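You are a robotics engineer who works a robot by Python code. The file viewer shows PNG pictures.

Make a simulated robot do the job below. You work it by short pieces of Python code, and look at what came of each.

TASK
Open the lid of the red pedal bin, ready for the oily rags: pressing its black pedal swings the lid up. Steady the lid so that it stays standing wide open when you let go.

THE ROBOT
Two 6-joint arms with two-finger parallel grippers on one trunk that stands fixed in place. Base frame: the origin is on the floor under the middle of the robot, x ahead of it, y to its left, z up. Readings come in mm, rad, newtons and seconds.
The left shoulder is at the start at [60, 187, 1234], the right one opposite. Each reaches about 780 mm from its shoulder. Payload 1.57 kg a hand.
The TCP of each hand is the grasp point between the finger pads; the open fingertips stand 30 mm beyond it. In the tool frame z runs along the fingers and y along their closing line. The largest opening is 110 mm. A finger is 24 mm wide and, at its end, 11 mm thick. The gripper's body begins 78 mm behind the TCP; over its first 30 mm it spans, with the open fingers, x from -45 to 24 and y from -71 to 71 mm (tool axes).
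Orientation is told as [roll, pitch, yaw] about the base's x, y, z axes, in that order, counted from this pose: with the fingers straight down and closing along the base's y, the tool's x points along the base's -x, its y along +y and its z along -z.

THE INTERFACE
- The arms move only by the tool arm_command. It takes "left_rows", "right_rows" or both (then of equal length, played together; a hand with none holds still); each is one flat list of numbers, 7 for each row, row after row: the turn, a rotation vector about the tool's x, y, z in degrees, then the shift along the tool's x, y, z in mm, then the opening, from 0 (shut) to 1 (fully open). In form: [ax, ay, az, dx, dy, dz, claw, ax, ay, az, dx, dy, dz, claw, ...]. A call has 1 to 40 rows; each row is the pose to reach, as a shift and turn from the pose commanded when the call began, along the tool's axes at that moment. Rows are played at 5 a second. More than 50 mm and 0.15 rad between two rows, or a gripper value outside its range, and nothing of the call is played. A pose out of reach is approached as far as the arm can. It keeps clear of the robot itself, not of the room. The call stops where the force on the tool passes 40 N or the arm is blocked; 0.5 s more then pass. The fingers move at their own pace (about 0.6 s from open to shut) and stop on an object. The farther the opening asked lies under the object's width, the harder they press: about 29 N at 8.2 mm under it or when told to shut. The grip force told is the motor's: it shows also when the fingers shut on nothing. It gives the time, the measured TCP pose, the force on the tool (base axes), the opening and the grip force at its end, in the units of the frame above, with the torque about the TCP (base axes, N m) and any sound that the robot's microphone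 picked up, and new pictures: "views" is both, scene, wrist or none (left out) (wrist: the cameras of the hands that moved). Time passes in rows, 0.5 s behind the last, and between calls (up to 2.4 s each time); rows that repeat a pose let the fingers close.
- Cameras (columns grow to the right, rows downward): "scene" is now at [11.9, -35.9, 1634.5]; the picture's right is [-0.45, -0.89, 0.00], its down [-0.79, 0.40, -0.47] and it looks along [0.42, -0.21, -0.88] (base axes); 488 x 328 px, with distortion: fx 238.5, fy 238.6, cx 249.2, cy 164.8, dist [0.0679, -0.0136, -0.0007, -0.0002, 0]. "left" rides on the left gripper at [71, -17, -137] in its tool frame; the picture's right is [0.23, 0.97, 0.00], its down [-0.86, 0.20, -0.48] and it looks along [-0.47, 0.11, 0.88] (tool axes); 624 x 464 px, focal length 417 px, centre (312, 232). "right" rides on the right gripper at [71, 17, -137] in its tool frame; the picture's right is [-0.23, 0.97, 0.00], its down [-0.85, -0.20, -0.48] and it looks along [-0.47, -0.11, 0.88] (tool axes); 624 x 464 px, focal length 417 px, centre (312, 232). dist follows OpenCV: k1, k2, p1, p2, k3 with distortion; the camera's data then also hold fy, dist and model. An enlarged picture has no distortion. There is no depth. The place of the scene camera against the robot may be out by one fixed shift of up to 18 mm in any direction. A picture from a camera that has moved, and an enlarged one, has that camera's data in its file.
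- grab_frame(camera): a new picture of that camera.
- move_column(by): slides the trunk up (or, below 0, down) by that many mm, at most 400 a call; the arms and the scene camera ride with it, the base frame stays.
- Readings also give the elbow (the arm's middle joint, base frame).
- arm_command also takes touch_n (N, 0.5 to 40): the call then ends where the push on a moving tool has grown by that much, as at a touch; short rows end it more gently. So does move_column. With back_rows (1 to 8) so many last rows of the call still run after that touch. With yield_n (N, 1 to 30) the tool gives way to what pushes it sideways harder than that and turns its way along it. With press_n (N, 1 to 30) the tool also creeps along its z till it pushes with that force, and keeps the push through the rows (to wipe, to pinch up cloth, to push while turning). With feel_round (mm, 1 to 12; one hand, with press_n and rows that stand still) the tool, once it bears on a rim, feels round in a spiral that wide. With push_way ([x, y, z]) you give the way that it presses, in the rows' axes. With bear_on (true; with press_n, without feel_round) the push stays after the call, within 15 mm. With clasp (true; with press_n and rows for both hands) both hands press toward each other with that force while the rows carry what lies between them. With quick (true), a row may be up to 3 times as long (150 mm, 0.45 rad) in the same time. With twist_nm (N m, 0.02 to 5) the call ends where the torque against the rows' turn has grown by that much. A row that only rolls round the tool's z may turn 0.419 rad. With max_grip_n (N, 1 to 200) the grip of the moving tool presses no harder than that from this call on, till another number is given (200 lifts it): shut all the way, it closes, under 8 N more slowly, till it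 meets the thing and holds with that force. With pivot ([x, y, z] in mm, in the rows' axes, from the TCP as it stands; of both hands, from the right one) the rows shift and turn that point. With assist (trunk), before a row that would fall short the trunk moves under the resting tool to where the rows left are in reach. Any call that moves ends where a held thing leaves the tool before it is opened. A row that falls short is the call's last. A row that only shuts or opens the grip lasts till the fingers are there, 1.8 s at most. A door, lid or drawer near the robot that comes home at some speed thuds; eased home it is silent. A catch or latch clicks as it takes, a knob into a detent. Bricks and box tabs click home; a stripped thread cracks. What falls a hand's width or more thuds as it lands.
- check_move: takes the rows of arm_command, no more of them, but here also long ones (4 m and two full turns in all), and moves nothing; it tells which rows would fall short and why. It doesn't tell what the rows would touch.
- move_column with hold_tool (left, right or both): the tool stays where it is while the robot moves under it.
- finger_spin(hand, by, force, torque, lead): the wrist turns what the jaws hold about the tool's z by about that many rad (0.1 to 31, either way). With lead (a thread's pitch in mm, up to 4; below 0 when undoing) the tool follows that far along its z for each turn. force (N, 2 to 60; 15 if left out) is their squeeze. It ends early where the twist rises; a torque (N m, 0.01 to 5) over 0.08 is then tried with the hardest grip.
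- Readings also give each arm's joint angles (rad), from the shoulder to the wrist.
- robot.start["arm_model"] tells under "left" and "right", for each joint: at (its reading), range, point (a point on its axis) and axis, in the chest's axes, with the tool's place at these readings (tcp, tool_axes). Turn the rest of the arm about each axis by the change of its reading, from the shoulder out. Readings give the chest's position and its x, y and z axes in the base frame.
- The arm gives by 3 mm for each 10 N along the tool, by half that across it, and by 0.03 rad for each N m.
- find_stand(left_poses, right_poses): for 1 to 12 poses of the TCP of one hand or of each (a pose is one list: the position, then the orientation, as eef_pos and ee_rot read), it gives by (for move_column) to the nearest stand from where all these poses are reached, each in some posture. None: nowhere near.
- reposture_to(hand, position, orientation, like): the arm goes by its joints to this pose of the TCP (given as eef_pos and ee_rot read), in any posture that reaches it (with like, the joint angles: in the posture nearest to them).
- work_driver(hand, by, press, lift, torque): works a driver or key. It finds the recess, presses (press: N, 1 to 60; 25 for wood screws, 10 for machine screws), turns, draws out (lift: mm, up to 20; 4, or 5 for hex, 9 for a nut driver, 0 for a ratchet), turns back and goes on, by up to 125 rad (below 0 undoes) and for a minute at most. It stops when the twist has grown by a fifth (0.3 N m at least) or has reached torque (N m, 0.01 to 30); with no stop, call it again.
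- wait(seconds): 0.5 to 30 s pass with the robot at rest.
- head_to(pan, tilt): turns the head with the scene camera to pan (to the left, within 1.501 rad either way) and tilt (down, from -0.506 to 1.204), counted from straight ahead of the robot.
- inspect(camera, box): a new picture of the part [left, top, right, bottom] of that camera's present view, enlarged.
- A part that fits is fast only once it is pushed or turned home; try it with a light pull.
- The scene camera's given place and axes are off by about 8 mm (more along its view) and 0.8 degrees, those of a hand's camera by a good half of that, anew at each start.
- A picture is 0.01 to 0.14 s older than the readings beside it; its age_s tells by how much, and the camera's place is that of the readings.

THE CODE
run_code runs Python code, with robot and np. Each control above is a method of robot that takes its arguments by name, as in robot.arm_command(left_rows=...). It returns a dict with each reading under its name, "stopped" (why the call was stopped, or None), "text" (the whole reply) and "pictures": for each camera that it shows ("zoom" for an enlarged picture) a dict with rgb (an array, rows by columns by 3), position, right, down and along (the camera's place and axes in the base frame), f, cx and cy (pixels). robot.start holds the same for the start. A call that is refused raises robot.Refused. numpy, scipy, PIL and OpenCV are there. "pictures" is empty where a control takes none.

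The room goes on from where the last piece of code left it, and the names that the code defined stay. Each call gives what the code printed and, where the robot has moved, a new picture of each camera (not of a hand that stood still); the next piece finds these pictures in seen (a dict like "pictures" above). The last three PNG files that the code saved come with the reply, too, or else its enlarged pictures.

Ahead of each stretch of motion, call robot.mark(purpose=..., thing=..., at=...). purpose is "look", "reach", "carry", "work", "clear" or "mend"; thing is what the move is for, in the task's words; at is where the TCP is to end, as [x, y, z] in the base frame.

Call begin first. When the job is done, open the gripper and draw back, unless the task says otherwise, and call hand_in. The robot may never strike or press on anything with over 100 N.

Request:
begin()

```text
The code runs in /workdir/runs/start0.
clock: 0.0
left_eef_pos: [463.4, 74.7, 1261.7]
left_ee_rot: [-0.001, 0.001, -0.001]
left_contact_force: [0.0, 0.3, 0.2]
left_ft_torque: [-0.01, 0.01, -0.02]
left_grip_width: 110.0
left_grip_force: 0.0
left_joint angles: [-0.272, 0.497, 0.0, 1.058, 0.002, 1.585, 0.271]
left_elbow: [217.9, 142.7, 1466.5]
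right_eef_pos: [455.1, -251.9, 1278.8]
right_ee_rot: [0.001, 0.002, -0.001]
right_contact_force: [0.0, 0.2, 0.0]
right_ft_torque: [0.01, 0.01, 0.0]
right_grip_width: 109.7
right_grip_force: 0.1
right_joint angles: [0.161, 0.426, 0.0, 1.108, 0.0, 1.607, -0.161]
right_elbow: [206.5, -209.3, 1482.4]
trunk travel left (down, up): [-762.0, 228.0]
chest position: [1.2, -1.0, 1234.2]
chest axes: [[1.0, 0.0, -0.0015], [0.0, 1.0, 0.0005], [0.0015, -0.0005, 1.0]]
head pan, tilt: [-0.469, 1.08]
at 0 s; pictures: scene, right, left
```

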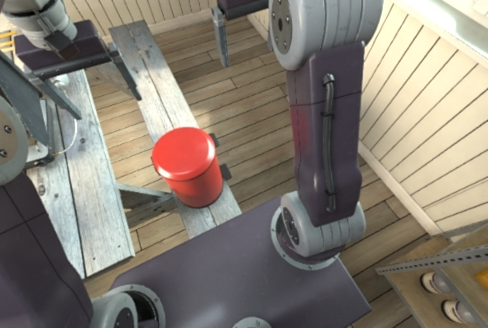

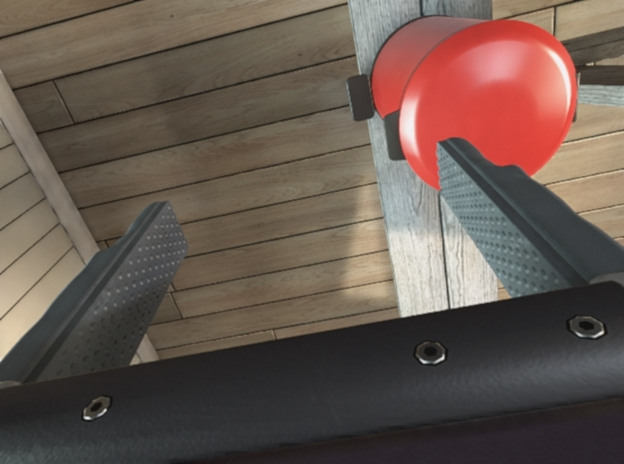

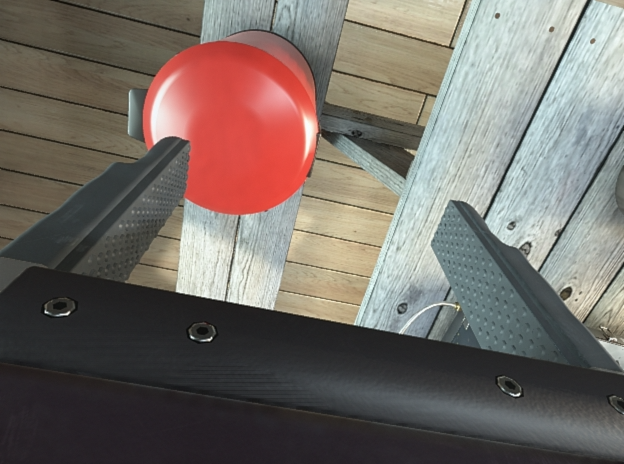

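```python
import json
from PIL import Image
S=robot.start
print(S.keys())
print(S['arm_model'])
for k,p in S['pictures'].items():
    print(k,{a:b for a,b in p.items() if a!='rgb'})
z1=robot.inspect(camera='scene',box=[130,105,260,225])
z2=robot.inspect(camera='right',box=[330,0,624,220])
z3=robot.inspect(camera='left',box=[100,10,390,230])
for z in (z1,z2,z3):
    print(z['text']); print({a:b for a,b in z['pictures']['zoom'].items() if a!='rgb'}, z['pictures']['zoom']['rgb'].shape)
```

```text
dict_keys(['stopped', 'text', 'clock', 'left_eef_pos', 'left_ee_rot', 'left_contact_force', 'left_ft_torque', 'left_grip_width', 'left_grip_force', 'left_joint angles', 'left_elbow', 'right_eef_pos', 'right_ee_rot', 'right_contact_force', 'right_ft_torque', 'right_grip_width', 'right_grip_force', 'right_joint angles', 'right_elbow', 'trunk travel left (down, up)', 'chest position', 'chest axes', 'head pan, tilt', 'pictures', 'arm_model'])
{'left': {'at': [-0.27175, 0.49812, 0.0, 1.05802, 0.00087, 1.58406, 0.27053], 'range': [[-2.25147, 2.25147], [-0.31416, 2.70526], [0.0, 0.0], [0.03491, 2.56563], [-2.86234, 2.86234], [-0.95993, 2.00713], [-3.00197, 3.00197]], 'point': [[58.3, 187.9, -99.7], [58.2, 188.0, 0.3], [97.5, 177.0, 75.7], [217.6, 143.6, 235.6], [294.5, 122.2, 270.3], [459.1, 76.3, 273.1], [459.3, 76.2, 203.1]], 'axis': [[-0.0015, 0.0005, 1.0], [0.2684, 0.9633, -0.0001], [0.0, 0.0, 0.0], [0.2684, 0.9633, -0.0001], [-0.9632, 0.2684, -0.0162], [0.2684, 0.9633, -0.001], [-0.0026, 0.0018, 1.0]], 'slides': [False, False, False, False, False, False, False], 'tcp': [459.8, 75.9, 30.1], 'tool_axes': [[-1.0, 0.0012, -0.0026], [0.0012, 1.0, -0.0018], [0.0026, -0.0018, -1.0]]}, 'right': {'at': [0.16109, 0.42516, 0.0, 1.10794, 0.0, 1.60797, -0.16109], 'range': [[-2.25147, 2.25147],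 [-0.31416, 2.70526], [0.0, 0.0], [0.03491, 2.56563], [-2.86234, 2.86234], [-0.95993, 2.00713], [-3.00197, 3.00197]], 'point': [[58.3, -186.8, -99.5], [58.2, -186.8, 0.5], [93.0, -192.4, 78.6], [204.2, -210.4, 247.2], [282.2, -223.1, 283.7], [450.8, -250.5, 290.4], [450.9, -250.5, 220.4]], 'axis': [[0.0015, -0.0005, -1.0], [0.1605, 0.987, -0.0003], [0.0, 0.0, 0.0], [0.1605, 0.987, -0.0003], [0.9863, -0.1603, 0.0392], [0.1605, 0.987, -0.0003], [0.002, -0.0006, -1.0]], 'slides': [False, False, False, False, False, False, False], 'tcp': [451.2, -250.6, 47.4], 'tool_axes': [[-1.0, 0.0, -0.002], [0.0, 1.0, -0.0006], [0.002, -0.0006, -1.0]]}}
scene {'position': array([  11.9,  -35.9, 1634.5]), 'right': array([-4.517e-01, -8.922e-01,  2.000e-04]), 'down': array([-0.7879,  0.3988, -0.4693]), 'along': array([ 0.4186, -0.2121, -0.8831]), 'f': 238.5, 'cx': 249.2, 'cy': 164.8, 'fy': 238.6, 'dist': array([ 0.0679, -0.0136, -0.0007, -0.0002,  0.    ]), 'model': 'radial', 'age_s': 0.049}
right {'position': array([ 384. , -235.8, 1415.6]), 'right': array([2.281e-01, 9.736e-01, 2.000e-04]), 'down': array([ 0.8554, -0.2004,  0.4777]), 'along': array([ 0.4651, -0.1089, -0.8785]), 'f': 416.8, 'cx': 312.0, 'cy': 232.0, 'age_s': 0.04}
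left {'position': array([ 392.5,   58.3, 1398.8]), 'right': array([-0.2257,  0.9742, -0.0019]), 'down': array([0.856 , 0.1992, 0.477 ]), 'along': array([ 0.4651,  0.106 , -0.8789]), 'f': 416.8, 'cx': 312.0, 'cy': 232.0, 'age_s': 0.05}
2.74 times; it has an f, cx and cy of its own
{'position': array([  11.9,  -35.9, 1634.5]), 'right': array([-4.517e-01, -8.922e-01,  2.000e-04]), 'down': array([-0.7879,  0.3988, -0.4693]), 'along': array([ 0.4186, -0.2121, -0.8831]), 'f': 653.9, 'cx': 389.9, 'cy': 163.0, 'age_s': 0.049} (327, 488, 3)
2.11 times; it has an f, cx and cy of its own
{'position': array([ 384. , -235.8, 1415.6]), 'right': array([2.281e-01, 9.736e-01, 2.000e-04]), 'down': array([ 0.8554, -0.2004,  0.4777]), 'along': array([ 0.4651, -0.1089, -0.8785]), 'f': 879.0, 'cx': -34.0, 'cy': 489.3, 'age_s': 0.04} (464, 624, 3)
2.11 times; it has an f, cx and cy of its own
{'position': array([ 392.5,   58.3, 1398.8]), 'right': array([-0.2257,  0.9742, -0.0019]), 'down': array([0.856 , 0.1992, 0.477 ]), 'along': array([ 0.4651,  0.106 , -0.8789]), 'f': 879.0, 'cx': 453.3, 'cy': 468.2, 'age_s': 0.05} (464, 624, 3)
at 0 s; pictures: 002_zoom.png, 003_zoom.png, 004_zoom.png
```

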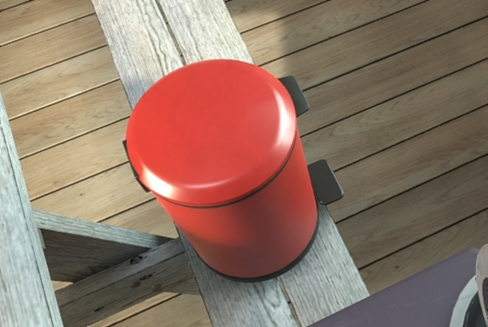

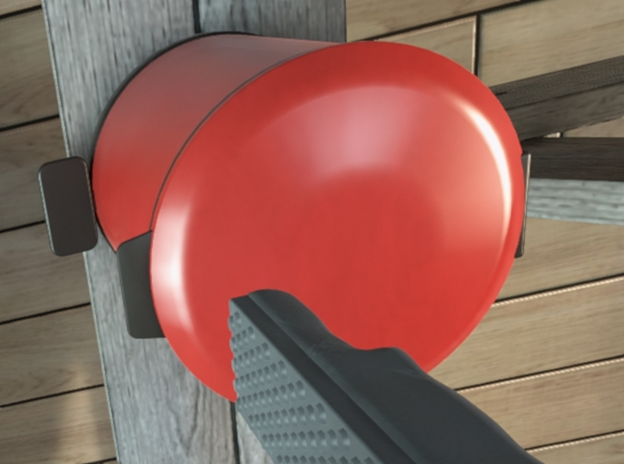

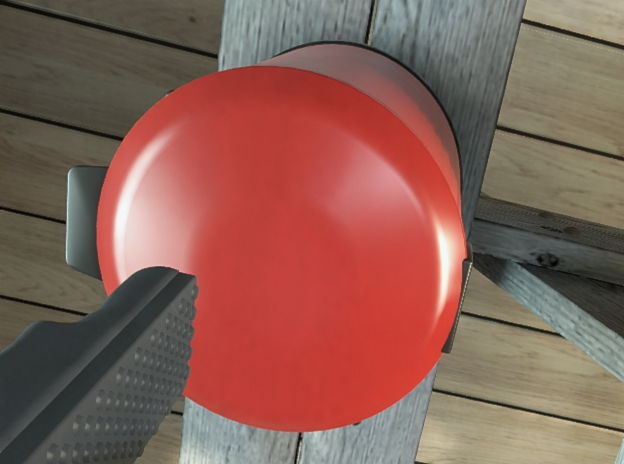

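```python
Z={}
Z['s0']=z1['pictures']['zoom'];Z['r0']=z2['pictures']['zoom'];Z['l0']=z3['pictures']['zoom']
def zoom(name,cam,box):
    z=robot.inspect(camera=cam,box=box)['pictures']['zoom']; Z[name]=z
    print(name,z['f'],z['cx'],z['cy'],z['rgb'].shape)
    return z
zoom('s1','scene',[190,125,250,190])
zoom('r1','right',[335,60,445,170])
zoom('s2','scene',[140,130,200,190])
```

```text
s1 1203.0 390.5 200.2 (327, 488, 3)
r1 1758.0 -17.0 725.5 (464, 624, 3)
s2 1307.7 673.5 189.6 (327, 488, 3)
at 0 s; pictures: 005_zoom.png, 006_zoom.png, 007_zoom.png
```

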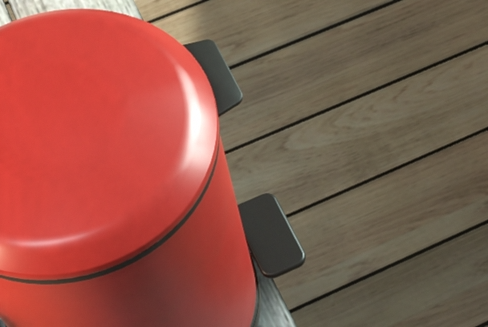

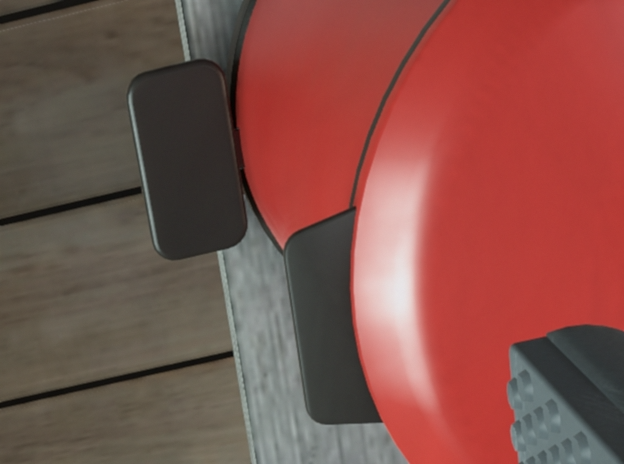

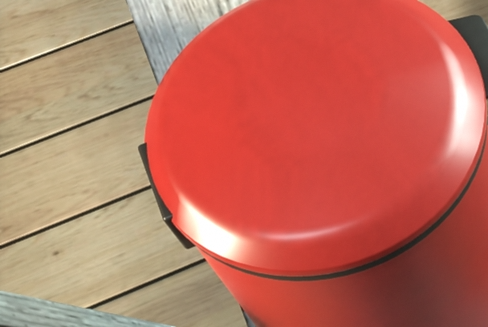

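```python
import cv2
def ray(p,u,v):
    if 'dist' in p and p.get('dist') is not None:
        K=np.array([[p['f'],0,p['cx']],[0,p.get('fy',p['f']),p['cy']],[0,0,1]])
        x,y=cv2.undistortPoints(np.array([[[u,v]]],float),K,np.array(p['dist']))[0,0]
    else:
        x,y=(u-p['cx'])/p['f'],(v-p['cy'])/p['f']
    d=p['along']+x*p['right']+y*p['down']
    return np.array(p['position'],float),d/np.linalg.norm(d)
def tri(obs):
    A=np.zeros((3,3));b=np.zeros(3);rs=[ray(*o) for o in obs]
    for o,d in rs:
        M=np.eye(3)-np.outer(d,d);A+=M;b+=M@o
    X=np.linalg.solve(A,b)
    return X.round(1),[round(float(np.linalg.norm(np.cross(X-o,d))),1) for o,d in rs]
def onz(p,u,v,z):
    o,d=ray(p,u,v);return (o+d*(z-o[2])/d[2]).round(1)
def proj(p,X):
    X=np.atleast_2d(X)-p['position']
    x=X@p['right']/(X@p['along']);y=X@p['down']/(X@p['along'])
    if p.get('dist') is not None:
        k=p['dist'];r2=x*x+y*y;s=1+k[0]*r2+k[1]*r2*r2
        x,y=x*s+2*k[2]*x*y+k[3]*(r2+2*x*x),y*s+k[2]*(r2+2*y*y)+2*k[3]*x*y
    return np.stack([p['cx']+p['f']*x,p['cy']+p.get('fy',p['f'])*y],1)
print('pedal outer near',tri([(Z['r1'],125,76),(Z['s1'],308,263)]))
print('pedal outer far',tri([(Z['r1'],157,263),(Z['s1'],274,191)]))
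print('pedal inner near',tri([(Z['r1'],221,56),(Z['s1'],263,281)]))
print('tab near',tri([(Z['r1'],283,238),(Z['s1'],245,99),(Z['l0'],68,167)]),tri([(Z['r1'],283,238),(Z['l0'],68,167)]))
print('tab far',tri([(Z['r1'],309,424),(Z['s1'],214,38),(Z['l0'],65,264)]),tri([(Z['r1'],309,424),(Z['l0'],65,264)]))
print('hinge near',tri([(Z['r0'],531,154),(Z['l0'],473,261)]),tri([(Z['r0'],531,154),(Z['l0'],473,261),(Z['s2'],165,221)]))
print('hinge far',tri([(Z['r0'],523,256),(Z['l0'],451,353)]),tri([(Z['r0'],523,256),(Z['l0'],451,353),(Z['s2'],138,146)]))
```

```text
pedal outer near (array([ 530.6, -199. ,  484.6]), [2.1, 2.1])
pedal outer far (array([ 624.8, -201.3,  487.5]), [3.2, 3.2])
pedal inner near (array([ 533.1, -149.4,  483. ]), [1.0, 1.0])
tab near (array([ 548. , -168.8,  796.5]), [2.2, 3.9, 2.2]) (array([ 548.2, -166.7,  796.6]), [0.8, 0.8])
tab far (array([ 615.6, -169.6,  797.2]), [2.1, 4.1, 2.3]) (array([ 615.9, -167.5,  796.6]), [0.5, 0.5])
hinge near (array([548.3, 106.9, 802.9]), [0.6, 0.6]) (array([546.9, 103.2, 805.6]), [2.2, 3.5, 5.3])
hinge far (array([617.6, 107.4, 800.7]), [0.5, 0.5]) (array([615.3, 103.2, 805.3]), [1.7, 3.9, 5.3])
at 0 s; pictures: none, as the robot has not moved
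```

```python
from scipy.optimize import least_squares
def redmask(im):
    im=im.astype(float)
    return ((im[...,0]-im[...,1])>25)&(im[...,0]>1.25*im[...,1])
lidpts={'l0':[(97,230),(110,160),(170,92),(260,66),(350,88),(420,145),(466,250),(444,345),(380,408),(290,432),(200,405),(105,290)],
'r0':[(150,265),(165,185),(230,98),(310,52),(380,42),(460,66),(510,120),(526,190),(505,280),(450,352),(215,392),(170,345)],
's0':[(126,135),(140,98),(175,70),(215,59),(260,67),(290,95),(297,125),(285,162),(250,192),(200,205),(160,195),(135,168)]}
def res(q):
    r=[]
    for k,pts in lidpts.items():
        for u,v in pts:
            o,d=ray(Z[k],u,v);X=o+d*(q[2]-o[2])/d[2]
            r.append((np.hypot(X[0]-q[0],X[1]-q[1])-q[3])*(0.3 if k=='s0' else 1))
    return r
f=least_squares(res,[580,-20,800,120]);print(f.x,np.round(f.fun,1))
basepts={'l0':[(275,55),(335,41),(400,66),(445,120),(461,185)],'r0':[(92,160),(110,108),(150,62),(200,34),(250,32)],'s0':[(200,260),(225,277),(255,282),(290,268),(312,243),(319,215)]}
def res2(q):
    r=[]
    for k,pts in basepts.items():
        for u,v in pts:
            o,d=ray(Z[k],u,v);X=o+d*(q[2]-o[2])/d[2]
            r.append((np.hypot(X[0]-q[0],X[1]-q[1])-q[3]))
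    return r
f2=least_squares(res2,[580,-20,450,120]);print(f2.x,np.round(f2.fun,1))
# bench edges
for k,pts in {'r0':[(44,2),(118,460),(346,5)],'l0':[(222,2),(182,460),(526,2),(415,460)],'s0':[(93,2),(213,325),(224,2),(369,295)]}.items():
    print(k,[onz(Z[k],u,v,450) for u,v in pts])
P=S['pictures']
for z in (700,740,780):
    print(z,onz(P['left'],480,0,z),onz(P['left'],357,322,z),onz(P['scene'],135,256,z),onz(P['scene'],88,85,z))
```

```text
[581.6267205  -20.77846052 800.58167427 126.45632099] [-1.9 -0.5 -0.8 -0.9 -1.3 -1.2  1.3 -0.7 -1.7  0.9 -0.2 -0.7 -0.1  1.4
  0.8  0.6  0.2  0.4  1.2  1.3  1.4  0.1  0.7  0.5 -2.1 -1.2 -0.6  0.3
  1.3  1.8  1.9  1.7  0.5 -0.5 -1.5 -3. ]
[582.44927915 -22.99611135 450.10727544 125.40323857] [-1.2 -1.2 -3.  -2.   3.4 -3.5 -3.6 -2.5  2.2  3.9 -2.  -2.5  1.6  1.9
  3.4  4.9]
r0 [array([ 393.4, -161. ,  450. ]), array([ 897.9, -164.4,  450. ]), array([462.2, 121.5, 450. ])]
l0 [array([ 451.6, -156.4,  450. ]), array([ 958.7, -152.9,  450. ]), array([386.2, 126.1, 450. ]), array([894.1, 124.6, 450. ])]
s0 [array([1273.6,  110.4,  450. ]), array([421.5, 115.9, 450. ]), array([1134. , -165.4,  450. ]), array([ 343.8, -160.8,  450. ])]
700 [330.  294.9 700. ] [955.8 287.2 700. ] [307.9 277.4 700. ] [1249.8  274.   700. ]
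740 [333.6 281.4 740. ] [923.5 274.1 740. ] [295.2 264.  740. ] [1196.8  260.8  740. ]
780 [337.2 267.8 780. ] [891.3 261.  780. ] [282.6 250.6 780. ] [1143.8  247.5  780. ]
at 0 s; pictures: none, as the robot has not moved
```

```python
robot.mark(purpose='look',thing='red pedal bin and the room beside its lid',at=[455,-252,1279])
r=robot.head_to(pan=0.0,tilt=0.82)
print(r['text'])
p=r['pictures']['scene'];print({a:b for a,b in p.items() if a!='rgb'})
Image.fromarray(p['rgb']).resize((976,656),Image.LANCZOS).save('s.png')
```

```text
clock: 1.3
left_eef_pos: [463.8, 74.5, 1262.1]
left_ee_rot: [-0.001, 0.002, -0.001]
left_contact_force: [-0.5, -0.1, -0.2]
left_ft_torque: [0.01, 0.02, 0.01]
left_grip_width: 110.0
left_grip_force: 0.1
left_joint angles: [-0.272, 0.501, 0.0, 1.051, 0.0, 1.588, 0.271]
left_elbow: [219.4, 143.4, 1468.8]
right_eef_pos: [455.5, -252.2, 1279.0]
right_ee_rot: [0.003, 0.002, -0.001]
right_contact_force: [0.9, 0.4, 0.8]
right_ft_torque: [-0.03, -0.01, -0.02]
right_grip_width: 109.7
right_grip_force: 0.2
right_joint angles: [0.162, 0.429, 0.0, 1.101, 0.0, 1.611, -0.162]
right_elbow: [205.6, -210.0, 1480.0]
trunk travel left (down, up): [-762.0, 228.0]
chest position: [1.2, -1.0, 1234.2]
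chest axes: [[1.0, 0.0, -0.0015], [0.0, 1.0, 0.0005], [0.0015, -0.0005, 1.0]]
head pan, tilt: [0.0, 0.822]
{'position': array([ 4.1400e+01, -8.0000e-01,  1.6575e+03]), 'right': array([ 7.e-04, -1.e+00, -5.e-04]), 'down': array([-7.336e-01, -2.000e-04, -6.796e-01]), 'along': array([ 0.6796,  0.0009, -0.7336]), 'f': 238.5, 'cx': 249.2, 'cy': 164.8, 'fy': 238.6, 'dist': array([ 0.0679, -0.0136, -0.0007, -0.0002,  0.    ]), 'model': 'radial', 'age_s': 0.032}
at 1 s; pictures: scene, s.png
```

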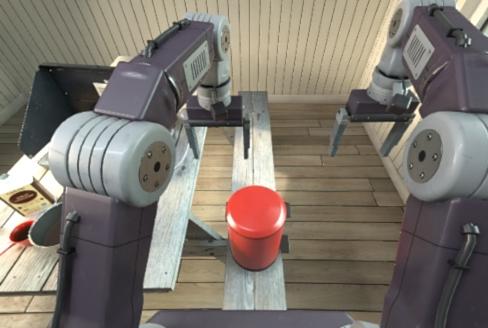

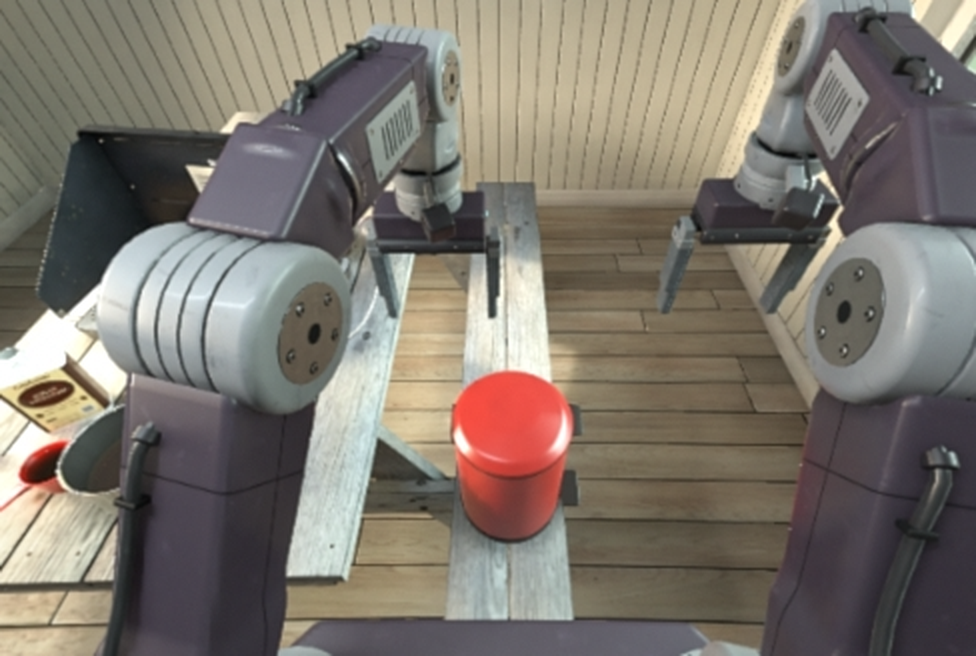

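```python
from scipy.spatial.transform import Rotation as Rot, Slerp
last=r
R0=np.diag([-1.,1,-1])
def Rof(rpy): return Rot.from_euler('xyz',rpy).as_matrix()@R0
def rpyof(R): return Rot.from_matrix(R@R0.T).as_euler('xyz')
AM=S['arm_model']
def fk(h,q,chest):
    m=AM[h];T=np.eye(3);t=np.zeros(3);pts=[]
    for i in range(7):
        a=np.array(m['axis'][i]);p=np.array(m['point'][i])
        pts.append(T@p+t+chest)
        if np.linalg.norm(a)<.5: continue
        Ri=Rot.from_rotvec(a/np.linalg.norm(a)*(q[i]-m['at'][i])).as_matrix()
        t=T@(p-Ri@p)+t;T=T@Ri
    return T@np.array(m['tcp'])+t+chest, T@np.array(m['tool_axes']).T, np.array(pts)
def ik(h,pos,R,chest,q0=None):
    m=AM[h];idx=[0,1,3,4,5,6];rg=np.array(m['range'])[idx]
    q0=np.array(m['at'] if q0 is None else q0,float)
    def full(x):
        q=np.zeros(7);q[idx]=x;return q
    def res(x):
        p,Rr,_=fk(h,full(x),chest)
        return np.r_[p-pos,300*Rot.from_matrix(Rr@R.T).as_rotvec()]
    f=least_squares(res,np.clip(q0[idx],rg[:,0]+1e-3,rg[:,1]-1e-3),bounds=(rg[:,0],rg[:,1]))
    return full(f.x),np.linalg.norm(f.fun)
def Rx(d):return Rot.from_euler('x',d,degrees=True).as_matrix()
def Ry(d):return Rot.from_euler('y',d,degrees=True).as_matrix()
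def Rz(d):return Rot.from_euler('z',d,degrees=True).as_matrix()
np.set_printoptions(precision=2,suppress=True,linewidth=160)
print('wall',onz(p,400,200,0),onz(p,365,125,0),'bowl',onz(p,45,235,760),'table corner',onz(p,174,288,740),'wire',onz(p,187,150,800))
for dz in (-250,-300,-350):
    ch=np.array([1.2,-1,1234.2+dz]);print('dz',dz)
    for pit in (15,25,35):
        R=Rx(30)@Ry(-pit)@R0
        for zt in (530,455):
            pos=np.array([580,-182,zt])-30*R[:,2]
            q,e=ik('right',pos,R,ch);print(' R',pit,zt,R[:,2],q,round(e,1),fk('right',q,ch)[2][[3,5]].round().tolist())
    for pit in (45,70,90):
        for th in (60,75,105):
            R=Rx(90-th)@Ry(-pit)@R0
            pos=np.array([575,105-262*np.cos(np.radians(th)),800+262*np.sin(np.radians(th))])
            q,e=ik('left',pos,R,ch);print(' L',pit,th,R[:,2],q,round(e,1),fk('left',q,ch)[2][[3,5]].round().tolist())
```

```text
wall [ 1185.4 -1228.7     0. ] [ 2172.3 -1270.4     0. ] bowl [499.1 795.9 760. ] table corner [304.1 262.7 740. ] wire [939.9 322.1 800. ]
dz -250
 R 15 530 [ 0.26  0.48 -0.84] [ 0.27  1.64  0.    0.82  0.89  0.76 -0.89] 0.0 [[332.0, -264.0, 932.0], [509.0, -314.0, 758.0]]
 R 15 455 [ 0.26  0.48 -0.84] [ 0.27  2.03  0.    0.25  0.77  0.86 -0.71] 12.4 [[292.0, -252.0, 828.0], [497.0, -308.0, 689.0]]
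 R 25 530 [ 0.42  0.45 -0.78] [ 0.28  1.55  0.    1.16  1.44  0.59 -1.47] 0.0 [[334.0, -268.0, 958.0], [465.0, -306.0, 744.0]]
 R 25 455 [ 0.42  0.45 -0.78] [ 0.28  1.88  0.    0.71  1.27  0.62 -1.26] 0.0 [[311.0, -261.0, 866.0], [465.0, -306.0, 669.0]]
 R 35 530 [ 0.57  0.41 -0.71] [ 0.28  1.54  0.    1.36  2.    0.65 -2.04] 0.0 [[335.0, -268.0, 960.0], [423.0, -294.0, 724.0]]
 R 35 455 [ 0.57  0.41 -0.71] [ 0.28  1.84  0.    0.97  1.89  0.62 -1.9 ] 0.0 [[315.0, -262.0, 876.0], [423.0, -294.0, 649.0]]
 L 45 60 [ 0.71  0.35 -0.61] [-0.72  0.67  0.    1.09 -0.93  1.15  0.79] 0.0 [[212.0, 54.0, 1189.0], [403.0, -112.0, 1176.0]]
 L 45 75 [ 0.71  0.18 -0.68] [-0.51  0.4   0.    1.37 -0.73  0.87  0.74] 0.0 [[183.0, 117.0, 1235.0], [403.0, -7.0, 1219.0]]
 L 45 105 [ 0.71 -0.18 -0.68] [ 0.09  0.22  0.    1.63  0.48  0.55 -0.29] 0.0 [[153.0, 195.0, 1256.0], [403.0, 217.0, 1219.0]]
 L 70 60 [ 0.94  0.17 -0.3 ] [-0.72  0.48  0.    1.73 -1.72  0.86  1.61] 0.0 [[181.0, 79.0, 1222.0], [347.0, -68.0, 1099.0]]
 L 70 75 [ 0.94  0.09 -0.33] [-0.54  0.28  0.    1.91 -1.86  0.62  1.88] 0.0 [[154.0, 131.0, 1250.0], [347.0, 16.0, 1133.0]]
 L 70 105 [ 0.94 -0.09 -0.33] [ 0.03  0.13  0.    2.11 -0.33 -0.35  0.55] 0.0 [[129.0, 189.0, 1264.0], [347.0, 194.0, 1133.0]]
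 L 90 60 [ 1.  0. -0.] [-0.66  0.54  0.    2.   -2.38  1.1   2.21] 0.0 [[197.0, 80.0, 1213.0], [332.0, -26.0, 1027.0]]
 L 90 75 [ 1.  0. -0.] [-0.5   0.38  0.    2.14 -2.55  1.03  2.55] 0.0 [[180.0, 121.0, 1237.0], [332.0, 37.0, 1053.0]]
 L 90 105 [ 1. -0. -0.] [-0.05  0.27  0.    2.29  0.06 -0.96  0.23] 7.3 [[166.0, 182.0, 1252.0], [334.0, 173.0, 1062.0]]
dz -300
 R 15 530 [ 0.26  0.48 -0.84] [ 0.27  1.45  0.    1.04  0.91  0.74 -0.92] 0.0 [[336.0, -265.0, 937.0], [509.0, -314.0, 758.0]]
 R 15 455 [ 0.26  0.48 -0.84] [ 0.27  1.76  0.    0.64  0.85  0.79 -0.83] 0.0 [[323.0, -262.0, 848.0], [509.0, -314.0, 683.0]]
 R 25 530 [ 0.42  0.45 -0.78] [ 0.28  1.37  0.    1.34  1.44  0.59 -1.47] 0.0 [[335.0, -268.0, 959.0], [465.0, -306.0, 744.0]]
 R 25 455 [ 0.42  0.45 -0.78] [ 0.28  1.64  0.    1.05  1.41  0.6  -1.44] 0.0 [[331.0, -267.0, 881.0], [465.0, -306.0, 669.0]]
 R 35 530 [ 0.57  0.41 -0.71] [ 0.28  1.37  0.    1.53  2.    0.65 -2.04] 0.0 [[335.0, -268.0, 960.0], [423.0, -294.0, 724.0]]
 R 35 455 [ 0.57  0.41 -0.71] [ 0.28  1.64  0.    1.25  1.98  0.65 -2.02] 0.0 [[331.0, -267.0, 883.0], [423.0, -294.0, 649.0]]
 L 45 60 [ 0.71  0.35 -0.61] [-0.72  0.68  0.    0.87 -0.87  1.28  0.62] 0.0 [[214.0, 52.0, 1136.0], [403.0, -112.0, 1176.0]]
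 L 45 75 [ 0.71  0.18 -0.68] [-0.51  0.41  0.    1.16 -0.64  1.02  0.59] 0.0 [[185.0, 116.0, 1184.0], [403.0, -7.0, 1219.0]]
 L 45 105 [ 0.71 -0.18 -0.68] [ 0.09  0.21  0.    1.45  0.37  0.73 -0.16] 0.0 [[151.0, 195.0, 1207.0], [403.0, 217.0, 1219.0]]
 L 70 60 [ 0.94  0.17 -0.3 ] [-0.72  0.41  0.    1.63 -1.58  0.85  1.39] 0.0 [[168.0, 91.0, 1183.0], [347.0, -68.0, 1099.0]]
 L 70 75 [ 0.94  0.09 -0.33] [-0.54  0.21  0.    1.79 -1.6   0.59  1.56] 0.0 [[138.0, 140.0, 1207.0], [347.0, 16.0, 1133.0]]
 L 70 105 [ 0.94 -0.09 -0.33] [ 0.03  0.05  0.    1.99 -0.7  -0.17  0.93] 0.0 [[108.0, 188.0, 1218.0], [347.0, 194.0, 1133.0]]
 L 90 60 [ 1.  0. -0.] [-0.66  0.42  0.    1.95 -2.31  0.98  2.07] 0.0 [[174.0, 97.0, 1182.0], [332.0, -26.0, 1027.0]]
 L 90 75 [ 1.  0. -0.] [-0.5   0.26  0.    2.07 -2.47  0.88  2.41] 0.0 [[152.0, 136.0, 1202.0], [332.0, 37.0, 1053.0]]
 L 90 105 [ 1. -0. -0.] [-0.05  0.15  0.    2.23  0.07 -0.81  0.21] 0.0 [[135.0, 183.0, 1212.0], [332.0, 173.0, 1053.0]]
dz -350
 R 15 530 [ 0.26  0.48 -0.84] [ 0.27  1.29  0.    1.18  0.89  0.76 -0.89] 0.0 [[332.0, -264.0, 933.0], [509.0, -314.0, 758.0]]
 R 15 455 [ 0.26  0.48 -0.84] [ 0.27  1.54  0.    0.94  0.91  0.75 -0.91] 0.0 [[335.0, -265.0, 861.0], [509.0, -314.0, 683.0]]
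 R 25 530 [ 0.42  0.45 -0.78] [ 0.28  1.21  0.    1.46  1.39  0.6  -1.41] 0.0 [[328.0, -266.0, 954.0], [465.0, -306.0, 744.0]]
 R 25 455 [ 0.42  0.45 -0.78] [ 0.28  1.46  0.    1.26  1.44  0.59 -1.48] 0.0 [[336.0, -268.0, 884.0], [465.0, -306.0, 669.0]]
 R 35 530 [ 0.57  0.41 -0.71] [ 0.28  1.2   0.    1.66  1.96  0.64 -1.99] 0.0 [[327.0, -266.0, 956.0], [423.0, -294.0, 724.0]]
 R 35 455 [ 0.57  0.41 -0.71] [ 0.28  1.45  0.    1.45  2.01  0.66 -2.05] 0.0 [[336.0, -268.0, 885.0], [423.0, -294.0, 649.0]]
 L 45 60 [ 0.71  0.35 -0.61] [-0.72  0.84  0.    0.34 -0.82  1.52  0.34] 0.0 [[237.0, 32.0, 1050.0], [403.0, -112.0, 1176.0]]
 L 45 75 [ 0.71  0.18 -0.68] [-0.51  0.47  0.    0.84 -0.57  1.23  0.43] 0.0 [[199.0, 108.0, 1124.0], [403.0, -7.0, 1219.0]]
 L 45 105 [ 0.71 -0.18 -0.68] [ 0.09  0.24  0.    1.21  0.31  0.93 -0.06] 0.0 [[159.0, 196.0, 1154.0], [403.0, 217.0, 1219.0]]
 L 70 60 [ 0.94  0.17 -0.3 ] [-0.72  0.37  0.    1.5  -1.42  0.86  1.15] 0.0 [[159.0, 98.0, 1139.0], [347.0, -68.0, 1099.0]]
 L 70 75 [ 0.94  0.09 -0.33] [-0.54  0.18  0.    1.63 -1.32  0.61  1.23] 0.0 [[130.0, 145.0, 1160.0], [347.0, 16.0, 1133.0]]
 L 70 105 [ 0.94 -0.09 -0.33] [ 0.02  0.01  0.    1.84  1.07  0.13 -0.82] 0.0 [[96.0, 188.0, 1170.0], [347.0, 194.0, 1133.0]]
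 L 90 60 [ 1.  0. -0.] [-0.66  0.32  0.    1.87 -2.21  0.87  1.9 ] 0.0 [[155.0, 112.0, 1145.0], [332.0, -26.0, 1027.0]]
 L 90 75 [ 1.  0. -0.] [-0.5   0.17  0.    1.97 -2.35  0.74  2.24] 0.0 [[131.0, 148.0, 1160.0], [332.0, 37.0, 1053.0]]
 L 90 105 [ 1. -0. -0.] [-0.05  0.05  0.    2.13  0.09 -0.61  0.19] 0.0 [[107.0, 185.0, 1168.0], [332.0, 173.0, 1053.0]]
at 1 s; pictures: none, as the robot has not moved
```

```python
def pose(h,r=None):
    r=r or last
    return np.array(r[h+'_eef_pos'],float),Rof(r[h+'_ee_rot'])
def rows_of(p0,Ra,way):
    out=[]
    for pos,R,g in way:
        out+=list(np.degrees(Rot.from_matrix(Ra.T@R).as_rotvec()))+list(Ra.T@(pos-p0))+[float(np.clip(g,0,1))]
    return [float(x) for x in out]
def curve(p0,Ra,g0,p1,Rb,g1,n,ctrl=None,rot_end=1.0):
    sl=Slerp([0,1],Rot.from_matrix([Ra,Rb]));way=[]
    c=(p0+p1)/2 if ctrl is None else ctrl
    for i in range(1,n+1):
        t=i/n;s=t*t*(3-2*t);u=min(1,t/rot_end);u=u*u*(3-2*u)
        way.append(((1-s)**2*p0+2*s*(1-s)*c+s*s*p1,sl(u).as_matrix(),g0+(g1-g0)*u))
    return way
def brief(r,hs=('left','right')):
    print('t',r['clock'],'stopped',r['stopped'])
    for h in hs: print(h,r[h+'_eef_pos'],r[h+'_ee_rot'],'F',r[h+'_contact_force'],'T',r[h+'_ft_torque'],'w',r[h+'_grip_width'],r[h+'_grip_force'])
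    for l in r['text'].split('\n'):
        if not l.startswith(('left_','right_','clock','chest axes','head','trunk')): print('  ',l)
robot.mark(purpose='reach',thing='black pedal of the bin',at=[455,-252,979])
last=robot.move_column(by=-300);brief(last)
RR=Rx(30)@Ry(-15)@R0
pR=np.array([578,-184,530.])-30*RR[:,2]
RL=Rx(5)@Ry(-45)@R0;pL=np.array([515,30,1135.])
a,A=pose('right');b,B=pose('left')
rr=rows_of(a,A,curve(a,A,1,pR,RR,0,17,ctrl=pR-200*RR[:,2],rot_end=0.8))
lr=rows_of(b,B,curve(b,B,1,pL,RL,0.7,17))
print(robot.check_move(left_rows=lr,right_rows=rr)['text'])
```

```text
t 5.6 stopped None
left [462.9, 75.1, 962.4] [-0.001, 0.002, -0.001] F [1.2, -1.3, 0.5] T [-0.03, -0.01, 0.0] w 110.0 0.1
right [454.8, -251.4, 979.9] [0.001, 0.002, -0.001] F [-0.8, 0.2, -0.3] T [0.0, 0.0, 0.0] w 109.7 0.1
   chest position: [1.7, -1.5, 933.4]
every row is in reach
at 6 s; pictures: scene, right, left
```

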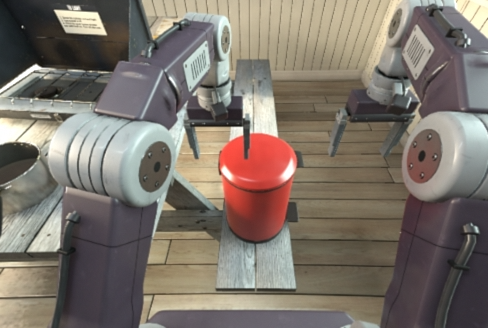

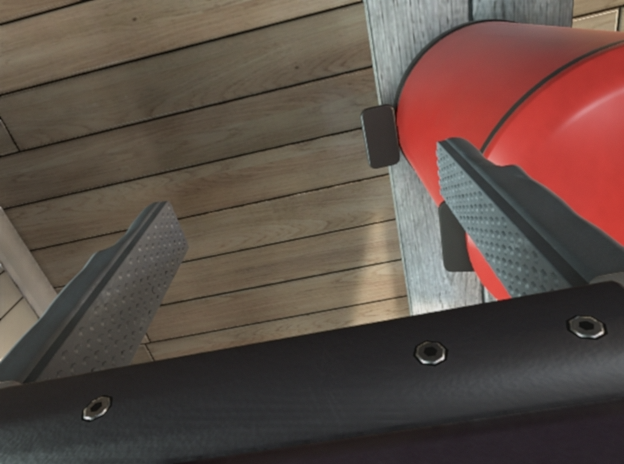

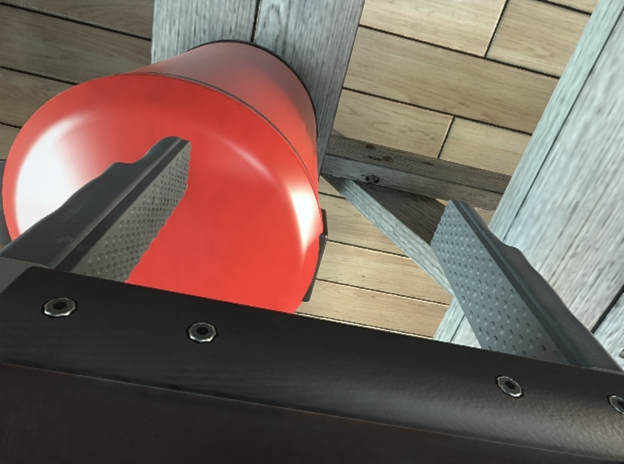

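```python
V1=dict(seen)
zoom('r2','right',[335,90,435,180])
zoom('l2','left',[270,195,370,315])
zoom('s3','scene',[200,125,320,250])
print(proj(Z['r2'],np.array([[530.6,-199,484.6],[624.8,-201.3,487.5],[533.1,-149.4,483]])))
print(proj(Z['l2'],np.array([[548.3,106.9,802.9],[617.6,107.4,800.7]])))
```

```text
r2 2148.7 -64.4 732.1 (464, 624, 3)
l2 1611.5 281.1 143.1 (464, 624, 3)
s3 628.6 215.7 104.6 (327, 488, 3)
[[171.26 102.91]
 [219.07 410.85]
 [342.69  70.15]]
[[336.1  156.76]
 [265.09 408.75]]
at 6 s; pictures: 013_zoom.png, 014_zoom.png, 015_zoom.png
```

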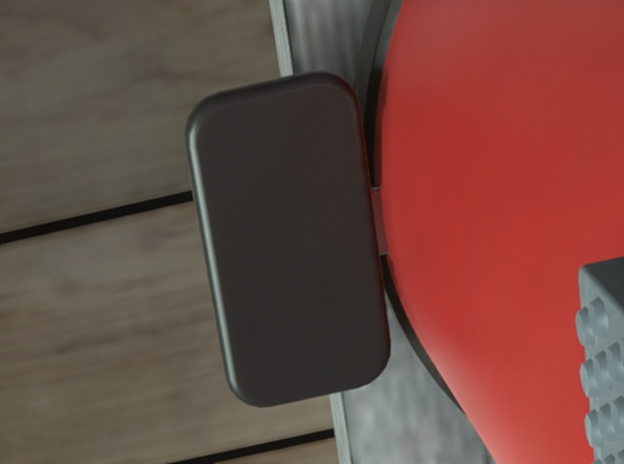

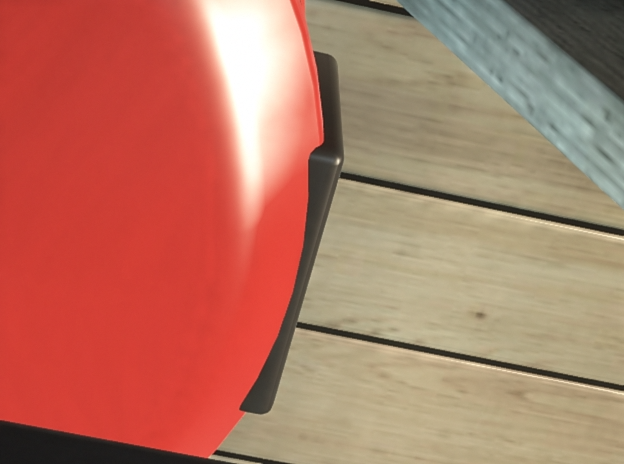

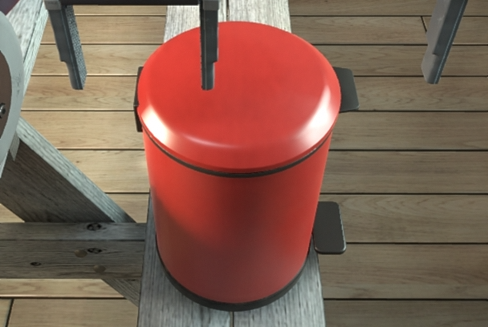

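```python
print(tri([(Z['r1'],125,76),(Z['s1'],308,263),(Z['r2'],182,102),(Z['s3'],347,253)]),tri([(Z['r1'],157,263),(Z['s1'],274,191),(Z['r2'],231,413),(Z['s3'],339,201)]))
pR=np.array([580,-174,520.])-30*RR[:,2]
rr=rows_of(a,A,curve(a,A,1,pR,RR,0,17,ctrl=pR-200*RR[:,2],rot_end=0.75))
robot.mark(purpose='reach',thing='black pedal of the bin',at=pR.round().tolist())
last=robot.arm_command(left_rows=lr,right_rows=rr);brief(last)
```

```text
(array([ 527.4, -198.5,  498. ]), [2.4, 3.7, 1.8, 2.3]) (array([ 621.2, -200.2,  499.1]), [2.6, 4.7, 1.7, 1.3])
t 10.2 stopped None
left [515.5, 30.2, 1135.1] [0.122, -0.782, -0.089] F [0.5, -0.3, -0.5] T [-0.01, 0.01, 0.0] w 77.0 0.2
right [572.4, -188.7, 546.2] [0.539, -0.227, -0.127] F [-0.2, -0.5, -0.4] T [-0.01, 0.0, 0.01] w 0.0 21.2
   left joints allow a turn about the tool's z of: [3.491, -2.443]
   right joints allow a turn about the tool's z of: [3.84, -2.094]
   chest position: [1.9, -1.7, 933.3]
at 10 s; pictures: scene, right, left
```

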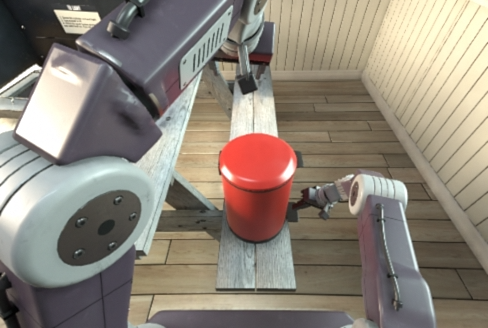

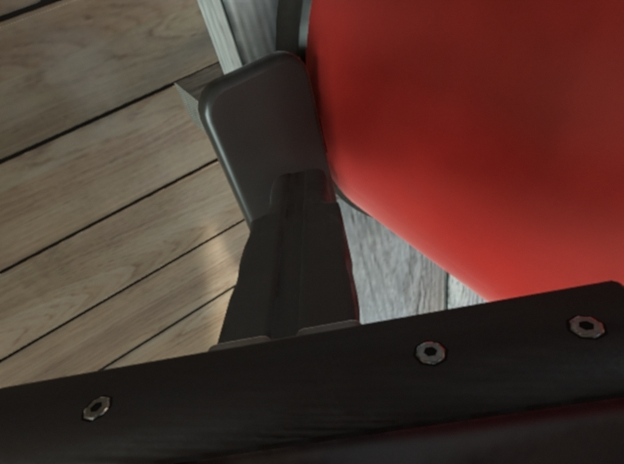

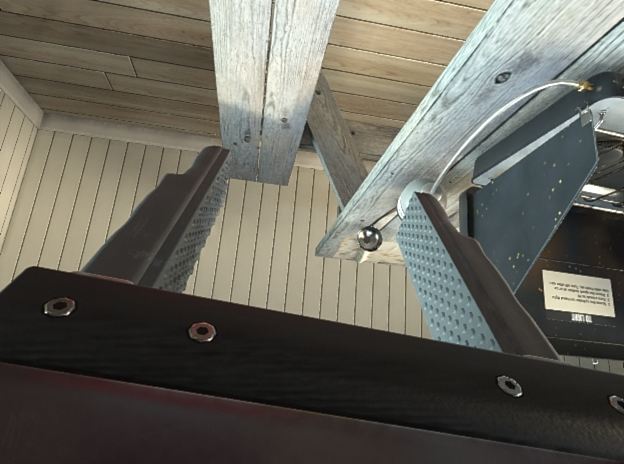

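```python
V2=dict(seen)
print(tri([(Z['r1'],125,76),(Z['r2'],182,102),(V2['right'],193,92)]))
print(tri([(Z['r1'],221,56),(Z['r2'],354,64),(V2['right'],301,42)]))
print(proj(V2['right'],np.array([[580,-174,520],[580,-174,495],[580,-183,495],[528,-198,495],[528,-148,495],[622,-198,495],[622,-148,495]])))
zoom('s4','scene',[260,165,360,240])
```

```text
(array([ 531.9, -196.4,  482.6]), [0.7, 0.7, 0.1])
(array([ 530.9, -147.7,  489.6]), [2.2, 0.9, 1.5])
[[313.39 196.01]
 [285.14 173.17]
 [269.2  182.18]
 [196.37  92.85]
 [305.32  41.61]
 [267.82 257.97]
 [343.   211.09]]
s4 1049.0 -20.2 -1.1 (327, 488, 3)
at 10 s; pictures: 018_zoom.png
```

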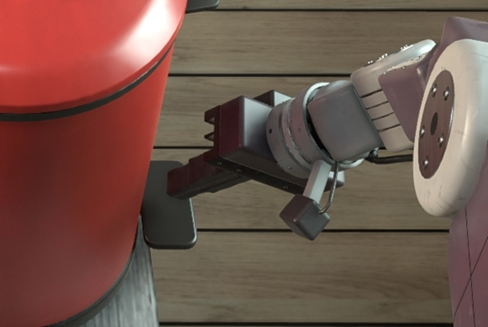

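```python
cmdR=pR.copy();cmdL=pL.copy()
tgt=cmdR+np.array([0,0,-34.])
robot.mark(purpose='work',thing='black pedal of the bin',at=tgt.round().tolist())
way=[(cmdR+np.array([0,0,-d]),RR,0) for d in (4,10,15,19,22,25,28,31,34)]
last=robot.arm_command(right_rows=rows_of(cmdR,RR,way),touch_n=30);cmdR=tgt;brief(last)
```

```text
t 12.5 stopped None
left [513.5, 30.8, 1135.9] [0.122, -0.782, -0.087] F [-0.3, -0.1, -0.4] T [0.0, -0.01, -0.01] w 77.0 0.1
right [572.1, -189.8, 517.3] [0.541, -0.229, -0.127] F [-1.7, -1.9, 13.9] T [0.03, 0.1, 0.0] w 0.0 20.7
   right joints allow a turn about the tool's z of: [3.84, -2.094]
   chest position: [-0.5, -0.7, 934.7]
at 13 s; pictures: scene, right
```

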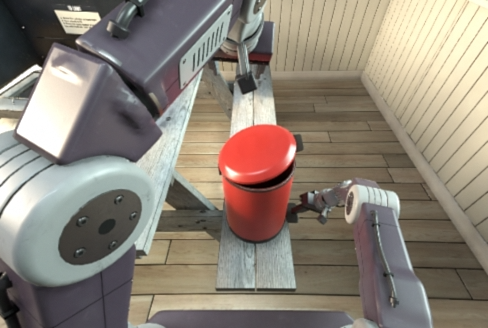

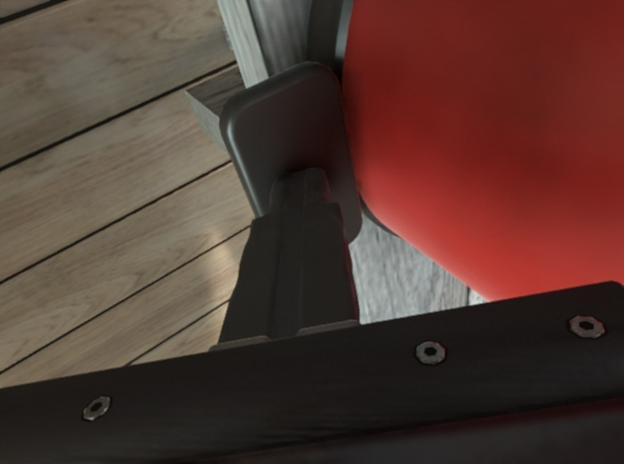

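```python
V3=dict(seen)
zoom('s5','scene',[200,100,320,250])
def tabpt(th,x,rad=268,hy=101,hz=800): 
    t=np.radians(th);return np.array([x,hy-rad*np.cos(t)-3*np.sin(t),hz+rad*np.sin(t)-3*np.cos(t)])
print(proj(Z['s3'],np.array([tabpt(0,548),tabpt(0,616)])))
for th in (10,15,20,25): print(th,proj(Z['s5'],np.array([tabpt(th,548),tabpt(th,616)])).ravel())
for z in (492,488,484,480,476): print(z,proj(V3['right'],np.array([[530,-197,z],[530,-148,z]])).ravel(),proj(V2['right'],np.array([[530,-197,z],[530,-148,z]])).ravel())
```

```text
s5 524.2 220.5 141.6 (327, 488, 3)
[[354.62 112.54]
 [346.66  73.  ]]
10 [339.   125.36 331.91  92.41]
15 [338.24 113.42 331.03  80.47]
20 [335.88 101.18 328.66  68.27]
25 [331.82  88.74 324.7   55.9 ]
492 [229.14 114.04 344.58  56.54] [198.07  94.52 302.62  45.16]
488 [224.44 110.52 338.27  54.32] [194.51  91.77 297.7   43.38]
484 [219.91 107.14 332.18  52.18] [191.06  89.12 292.94  41.66]
480 [215.55 103.88 326.29  50.12] [187.72  86.55 288.31  39.99]
476 [211.35 100.73 320.6   48.12] [184.49  84.06 283.83  38.37]
at 13 s; pictures: 021_zoom.png
```

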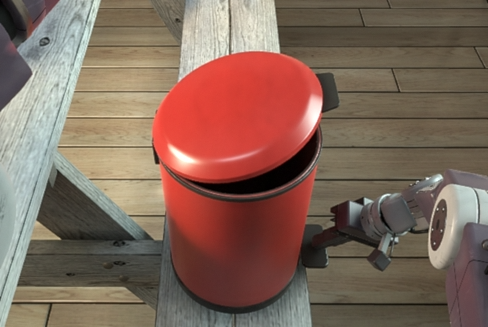

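```python
tgt=cmdR+np.array([0,0,-17.])
robot.mark(purpose='work',thing='black pedal of the bin',at=tgt.round().tolist())
way=[(cmdR+np.array([0,0,-d]),RR,0) for d in (1.5,3.5,5.5,7.5,9.5,11.5,13.2,14.8,16,17)]
last=robot.arm_command(right_rows=rows_of(cmdR,RR,way),touch_n=12);cmdR=tgt;brief(last)
zoom('s6','scene',[180,50,320,250])
robot.grab_frame(camera='left')
```

```text
t 15.3 stopped None
left [513.4, 30.3, 1135.3] [0.122, -0.782, -0.087] F [-0.2, -0.4, 0.6] T [0.02, 0.0, -0.03] w 77.0 0.1
right [572.2, -188.6, 498.7] [0.544, -0.23, -0.129] F [1.2, 2.4, 5.6] T [0.16, 0.04, -0.05] w 0.0 21.5
   right joints allow a turn about the tool's z of: [3.84, -2.094]
   chest position: [0.2, -0.0, 933.9]
   heard: click
s6 395.4 242.6 187.2 (327, 488, 3)
at 16 s; pictures: scene, right, 023_zoom.png
```

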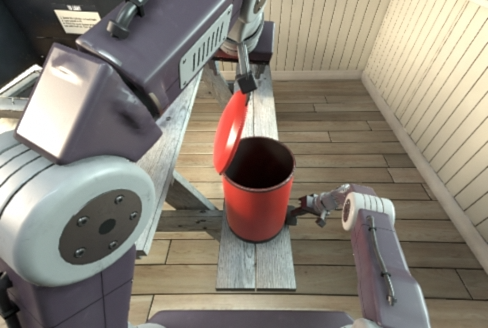

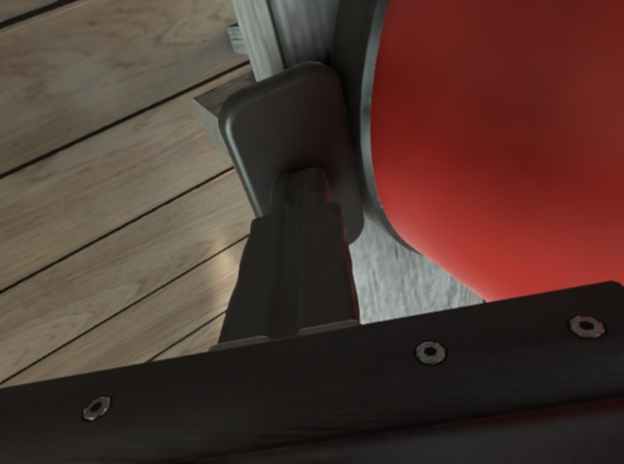

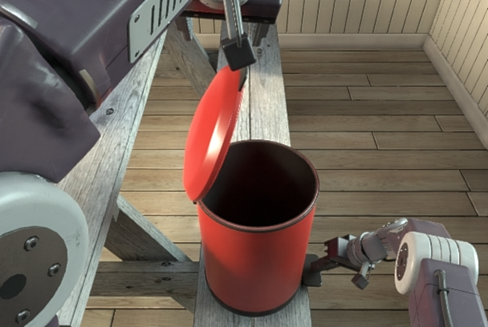

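```python
L4=robot.grab_frame(camera='left')['pictures']['left']
Image.fromarray(L4['rgb']).save('l4.png')
z=zoom('s7','scene',[195,80,275,185]);Image.fromarray(z['rgb']).resize((976,654),Image.LANCZOS).save('s7.png')
for th in (65,70,75,80): print(th,proj(Z['s7'],np.array([tabpt(th,548),tabpt(th,616)])).ravel()*2,proj(L4,np.array([tabpt(th,548),tabpt(th,616)])).ravel())
```

```text
s7 749.8 288.2 264.0 (327, 488, 3)
65 [615.83 120.14 613.04  30.51] [223.94  57.34 228.32 126.21]
70 [559.79  98.9  561.17   9.88] [264.86  80.06 259.57 143.49]
75 [500.69  81.7  506.54  -6.79] [307.39  99.64 292.11 158.26]
80 [439.34  68.94 449.91 -19.15] [350.81 115.82 325.45 170.33]
at 16 s; pictures: l4.png, s7.png
```

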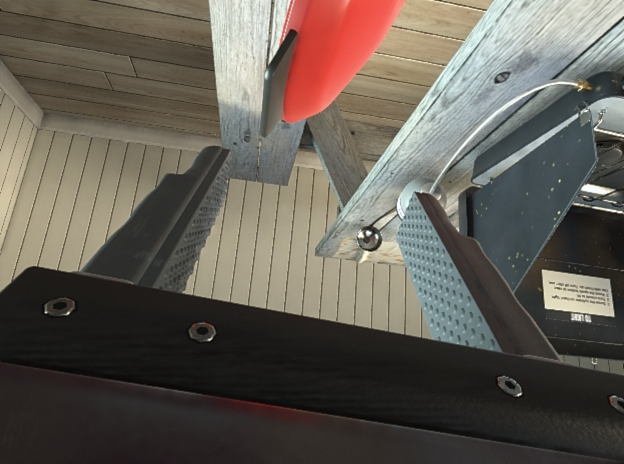

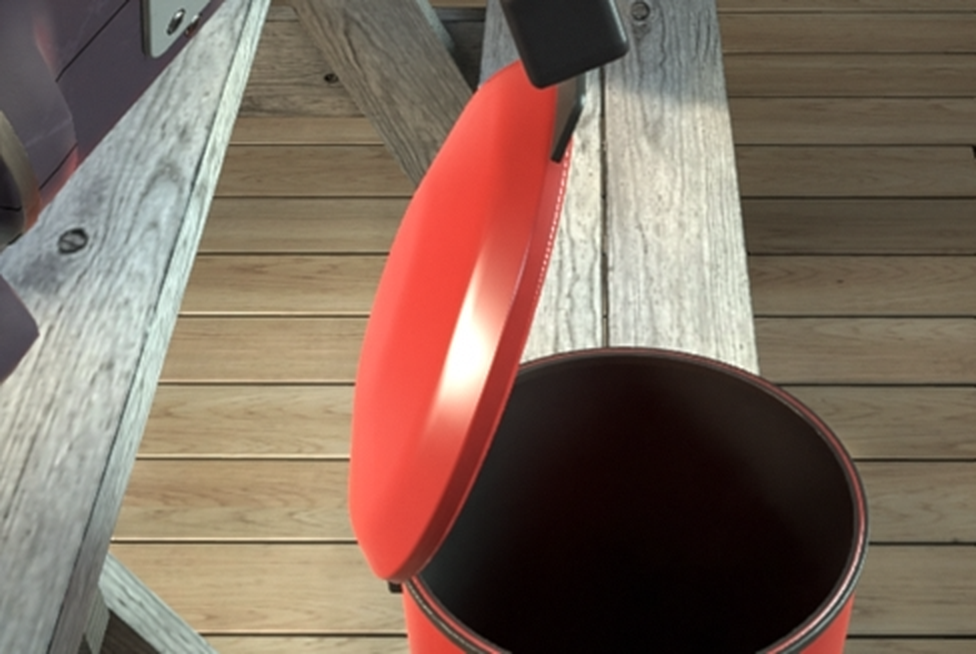

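```python
tgt=cmdR+np.array([0,0,-4.5])
robot.mark(purpose='work',thing='black pedal of the bin',at=tgt.round().tolist())
way=[(cmdR+np.array([0,0,-d]),RR,0) for d in (1,2.2,3.2,4,4.5)]
last=robot.arm_command(right_rows=rows_of(cmdR,RR,way));cmdR=tgt;brief(last)
L5=robot.grab_frame(camera='left')['pictures']['left']
zoom('l5','left',[220,0,460,180]);zoom('s8','scene',[195,80,315,250])
```

```text
t 16.8 stopped None
left [513.6, 31.4, 1135.6] [0.122, -0.782, -0.087] F [0.5, -0.6, -0.4] T [-0.02, -0.02, 0.03] w 77.0 0.2
right [572.4, -187.9, 495.0] [0.542, -0.229, -0.128] F [-2.0, 1.4, 12.2] T [0.16, 0.06, 0.0] w 0.0 21.4
   right joints allow a turn about the tool's z of: [3.84, -2.094]
   chest position: [0.3, -0.1, 934.0]
l5 1074.4 239.8 598.0 (464, 624, 3)
s8 463.4 232.7 163.1 (327, 488, 3)
at 17 s; pictures: scene, 030_zoom.png, 031_zoom.png
```

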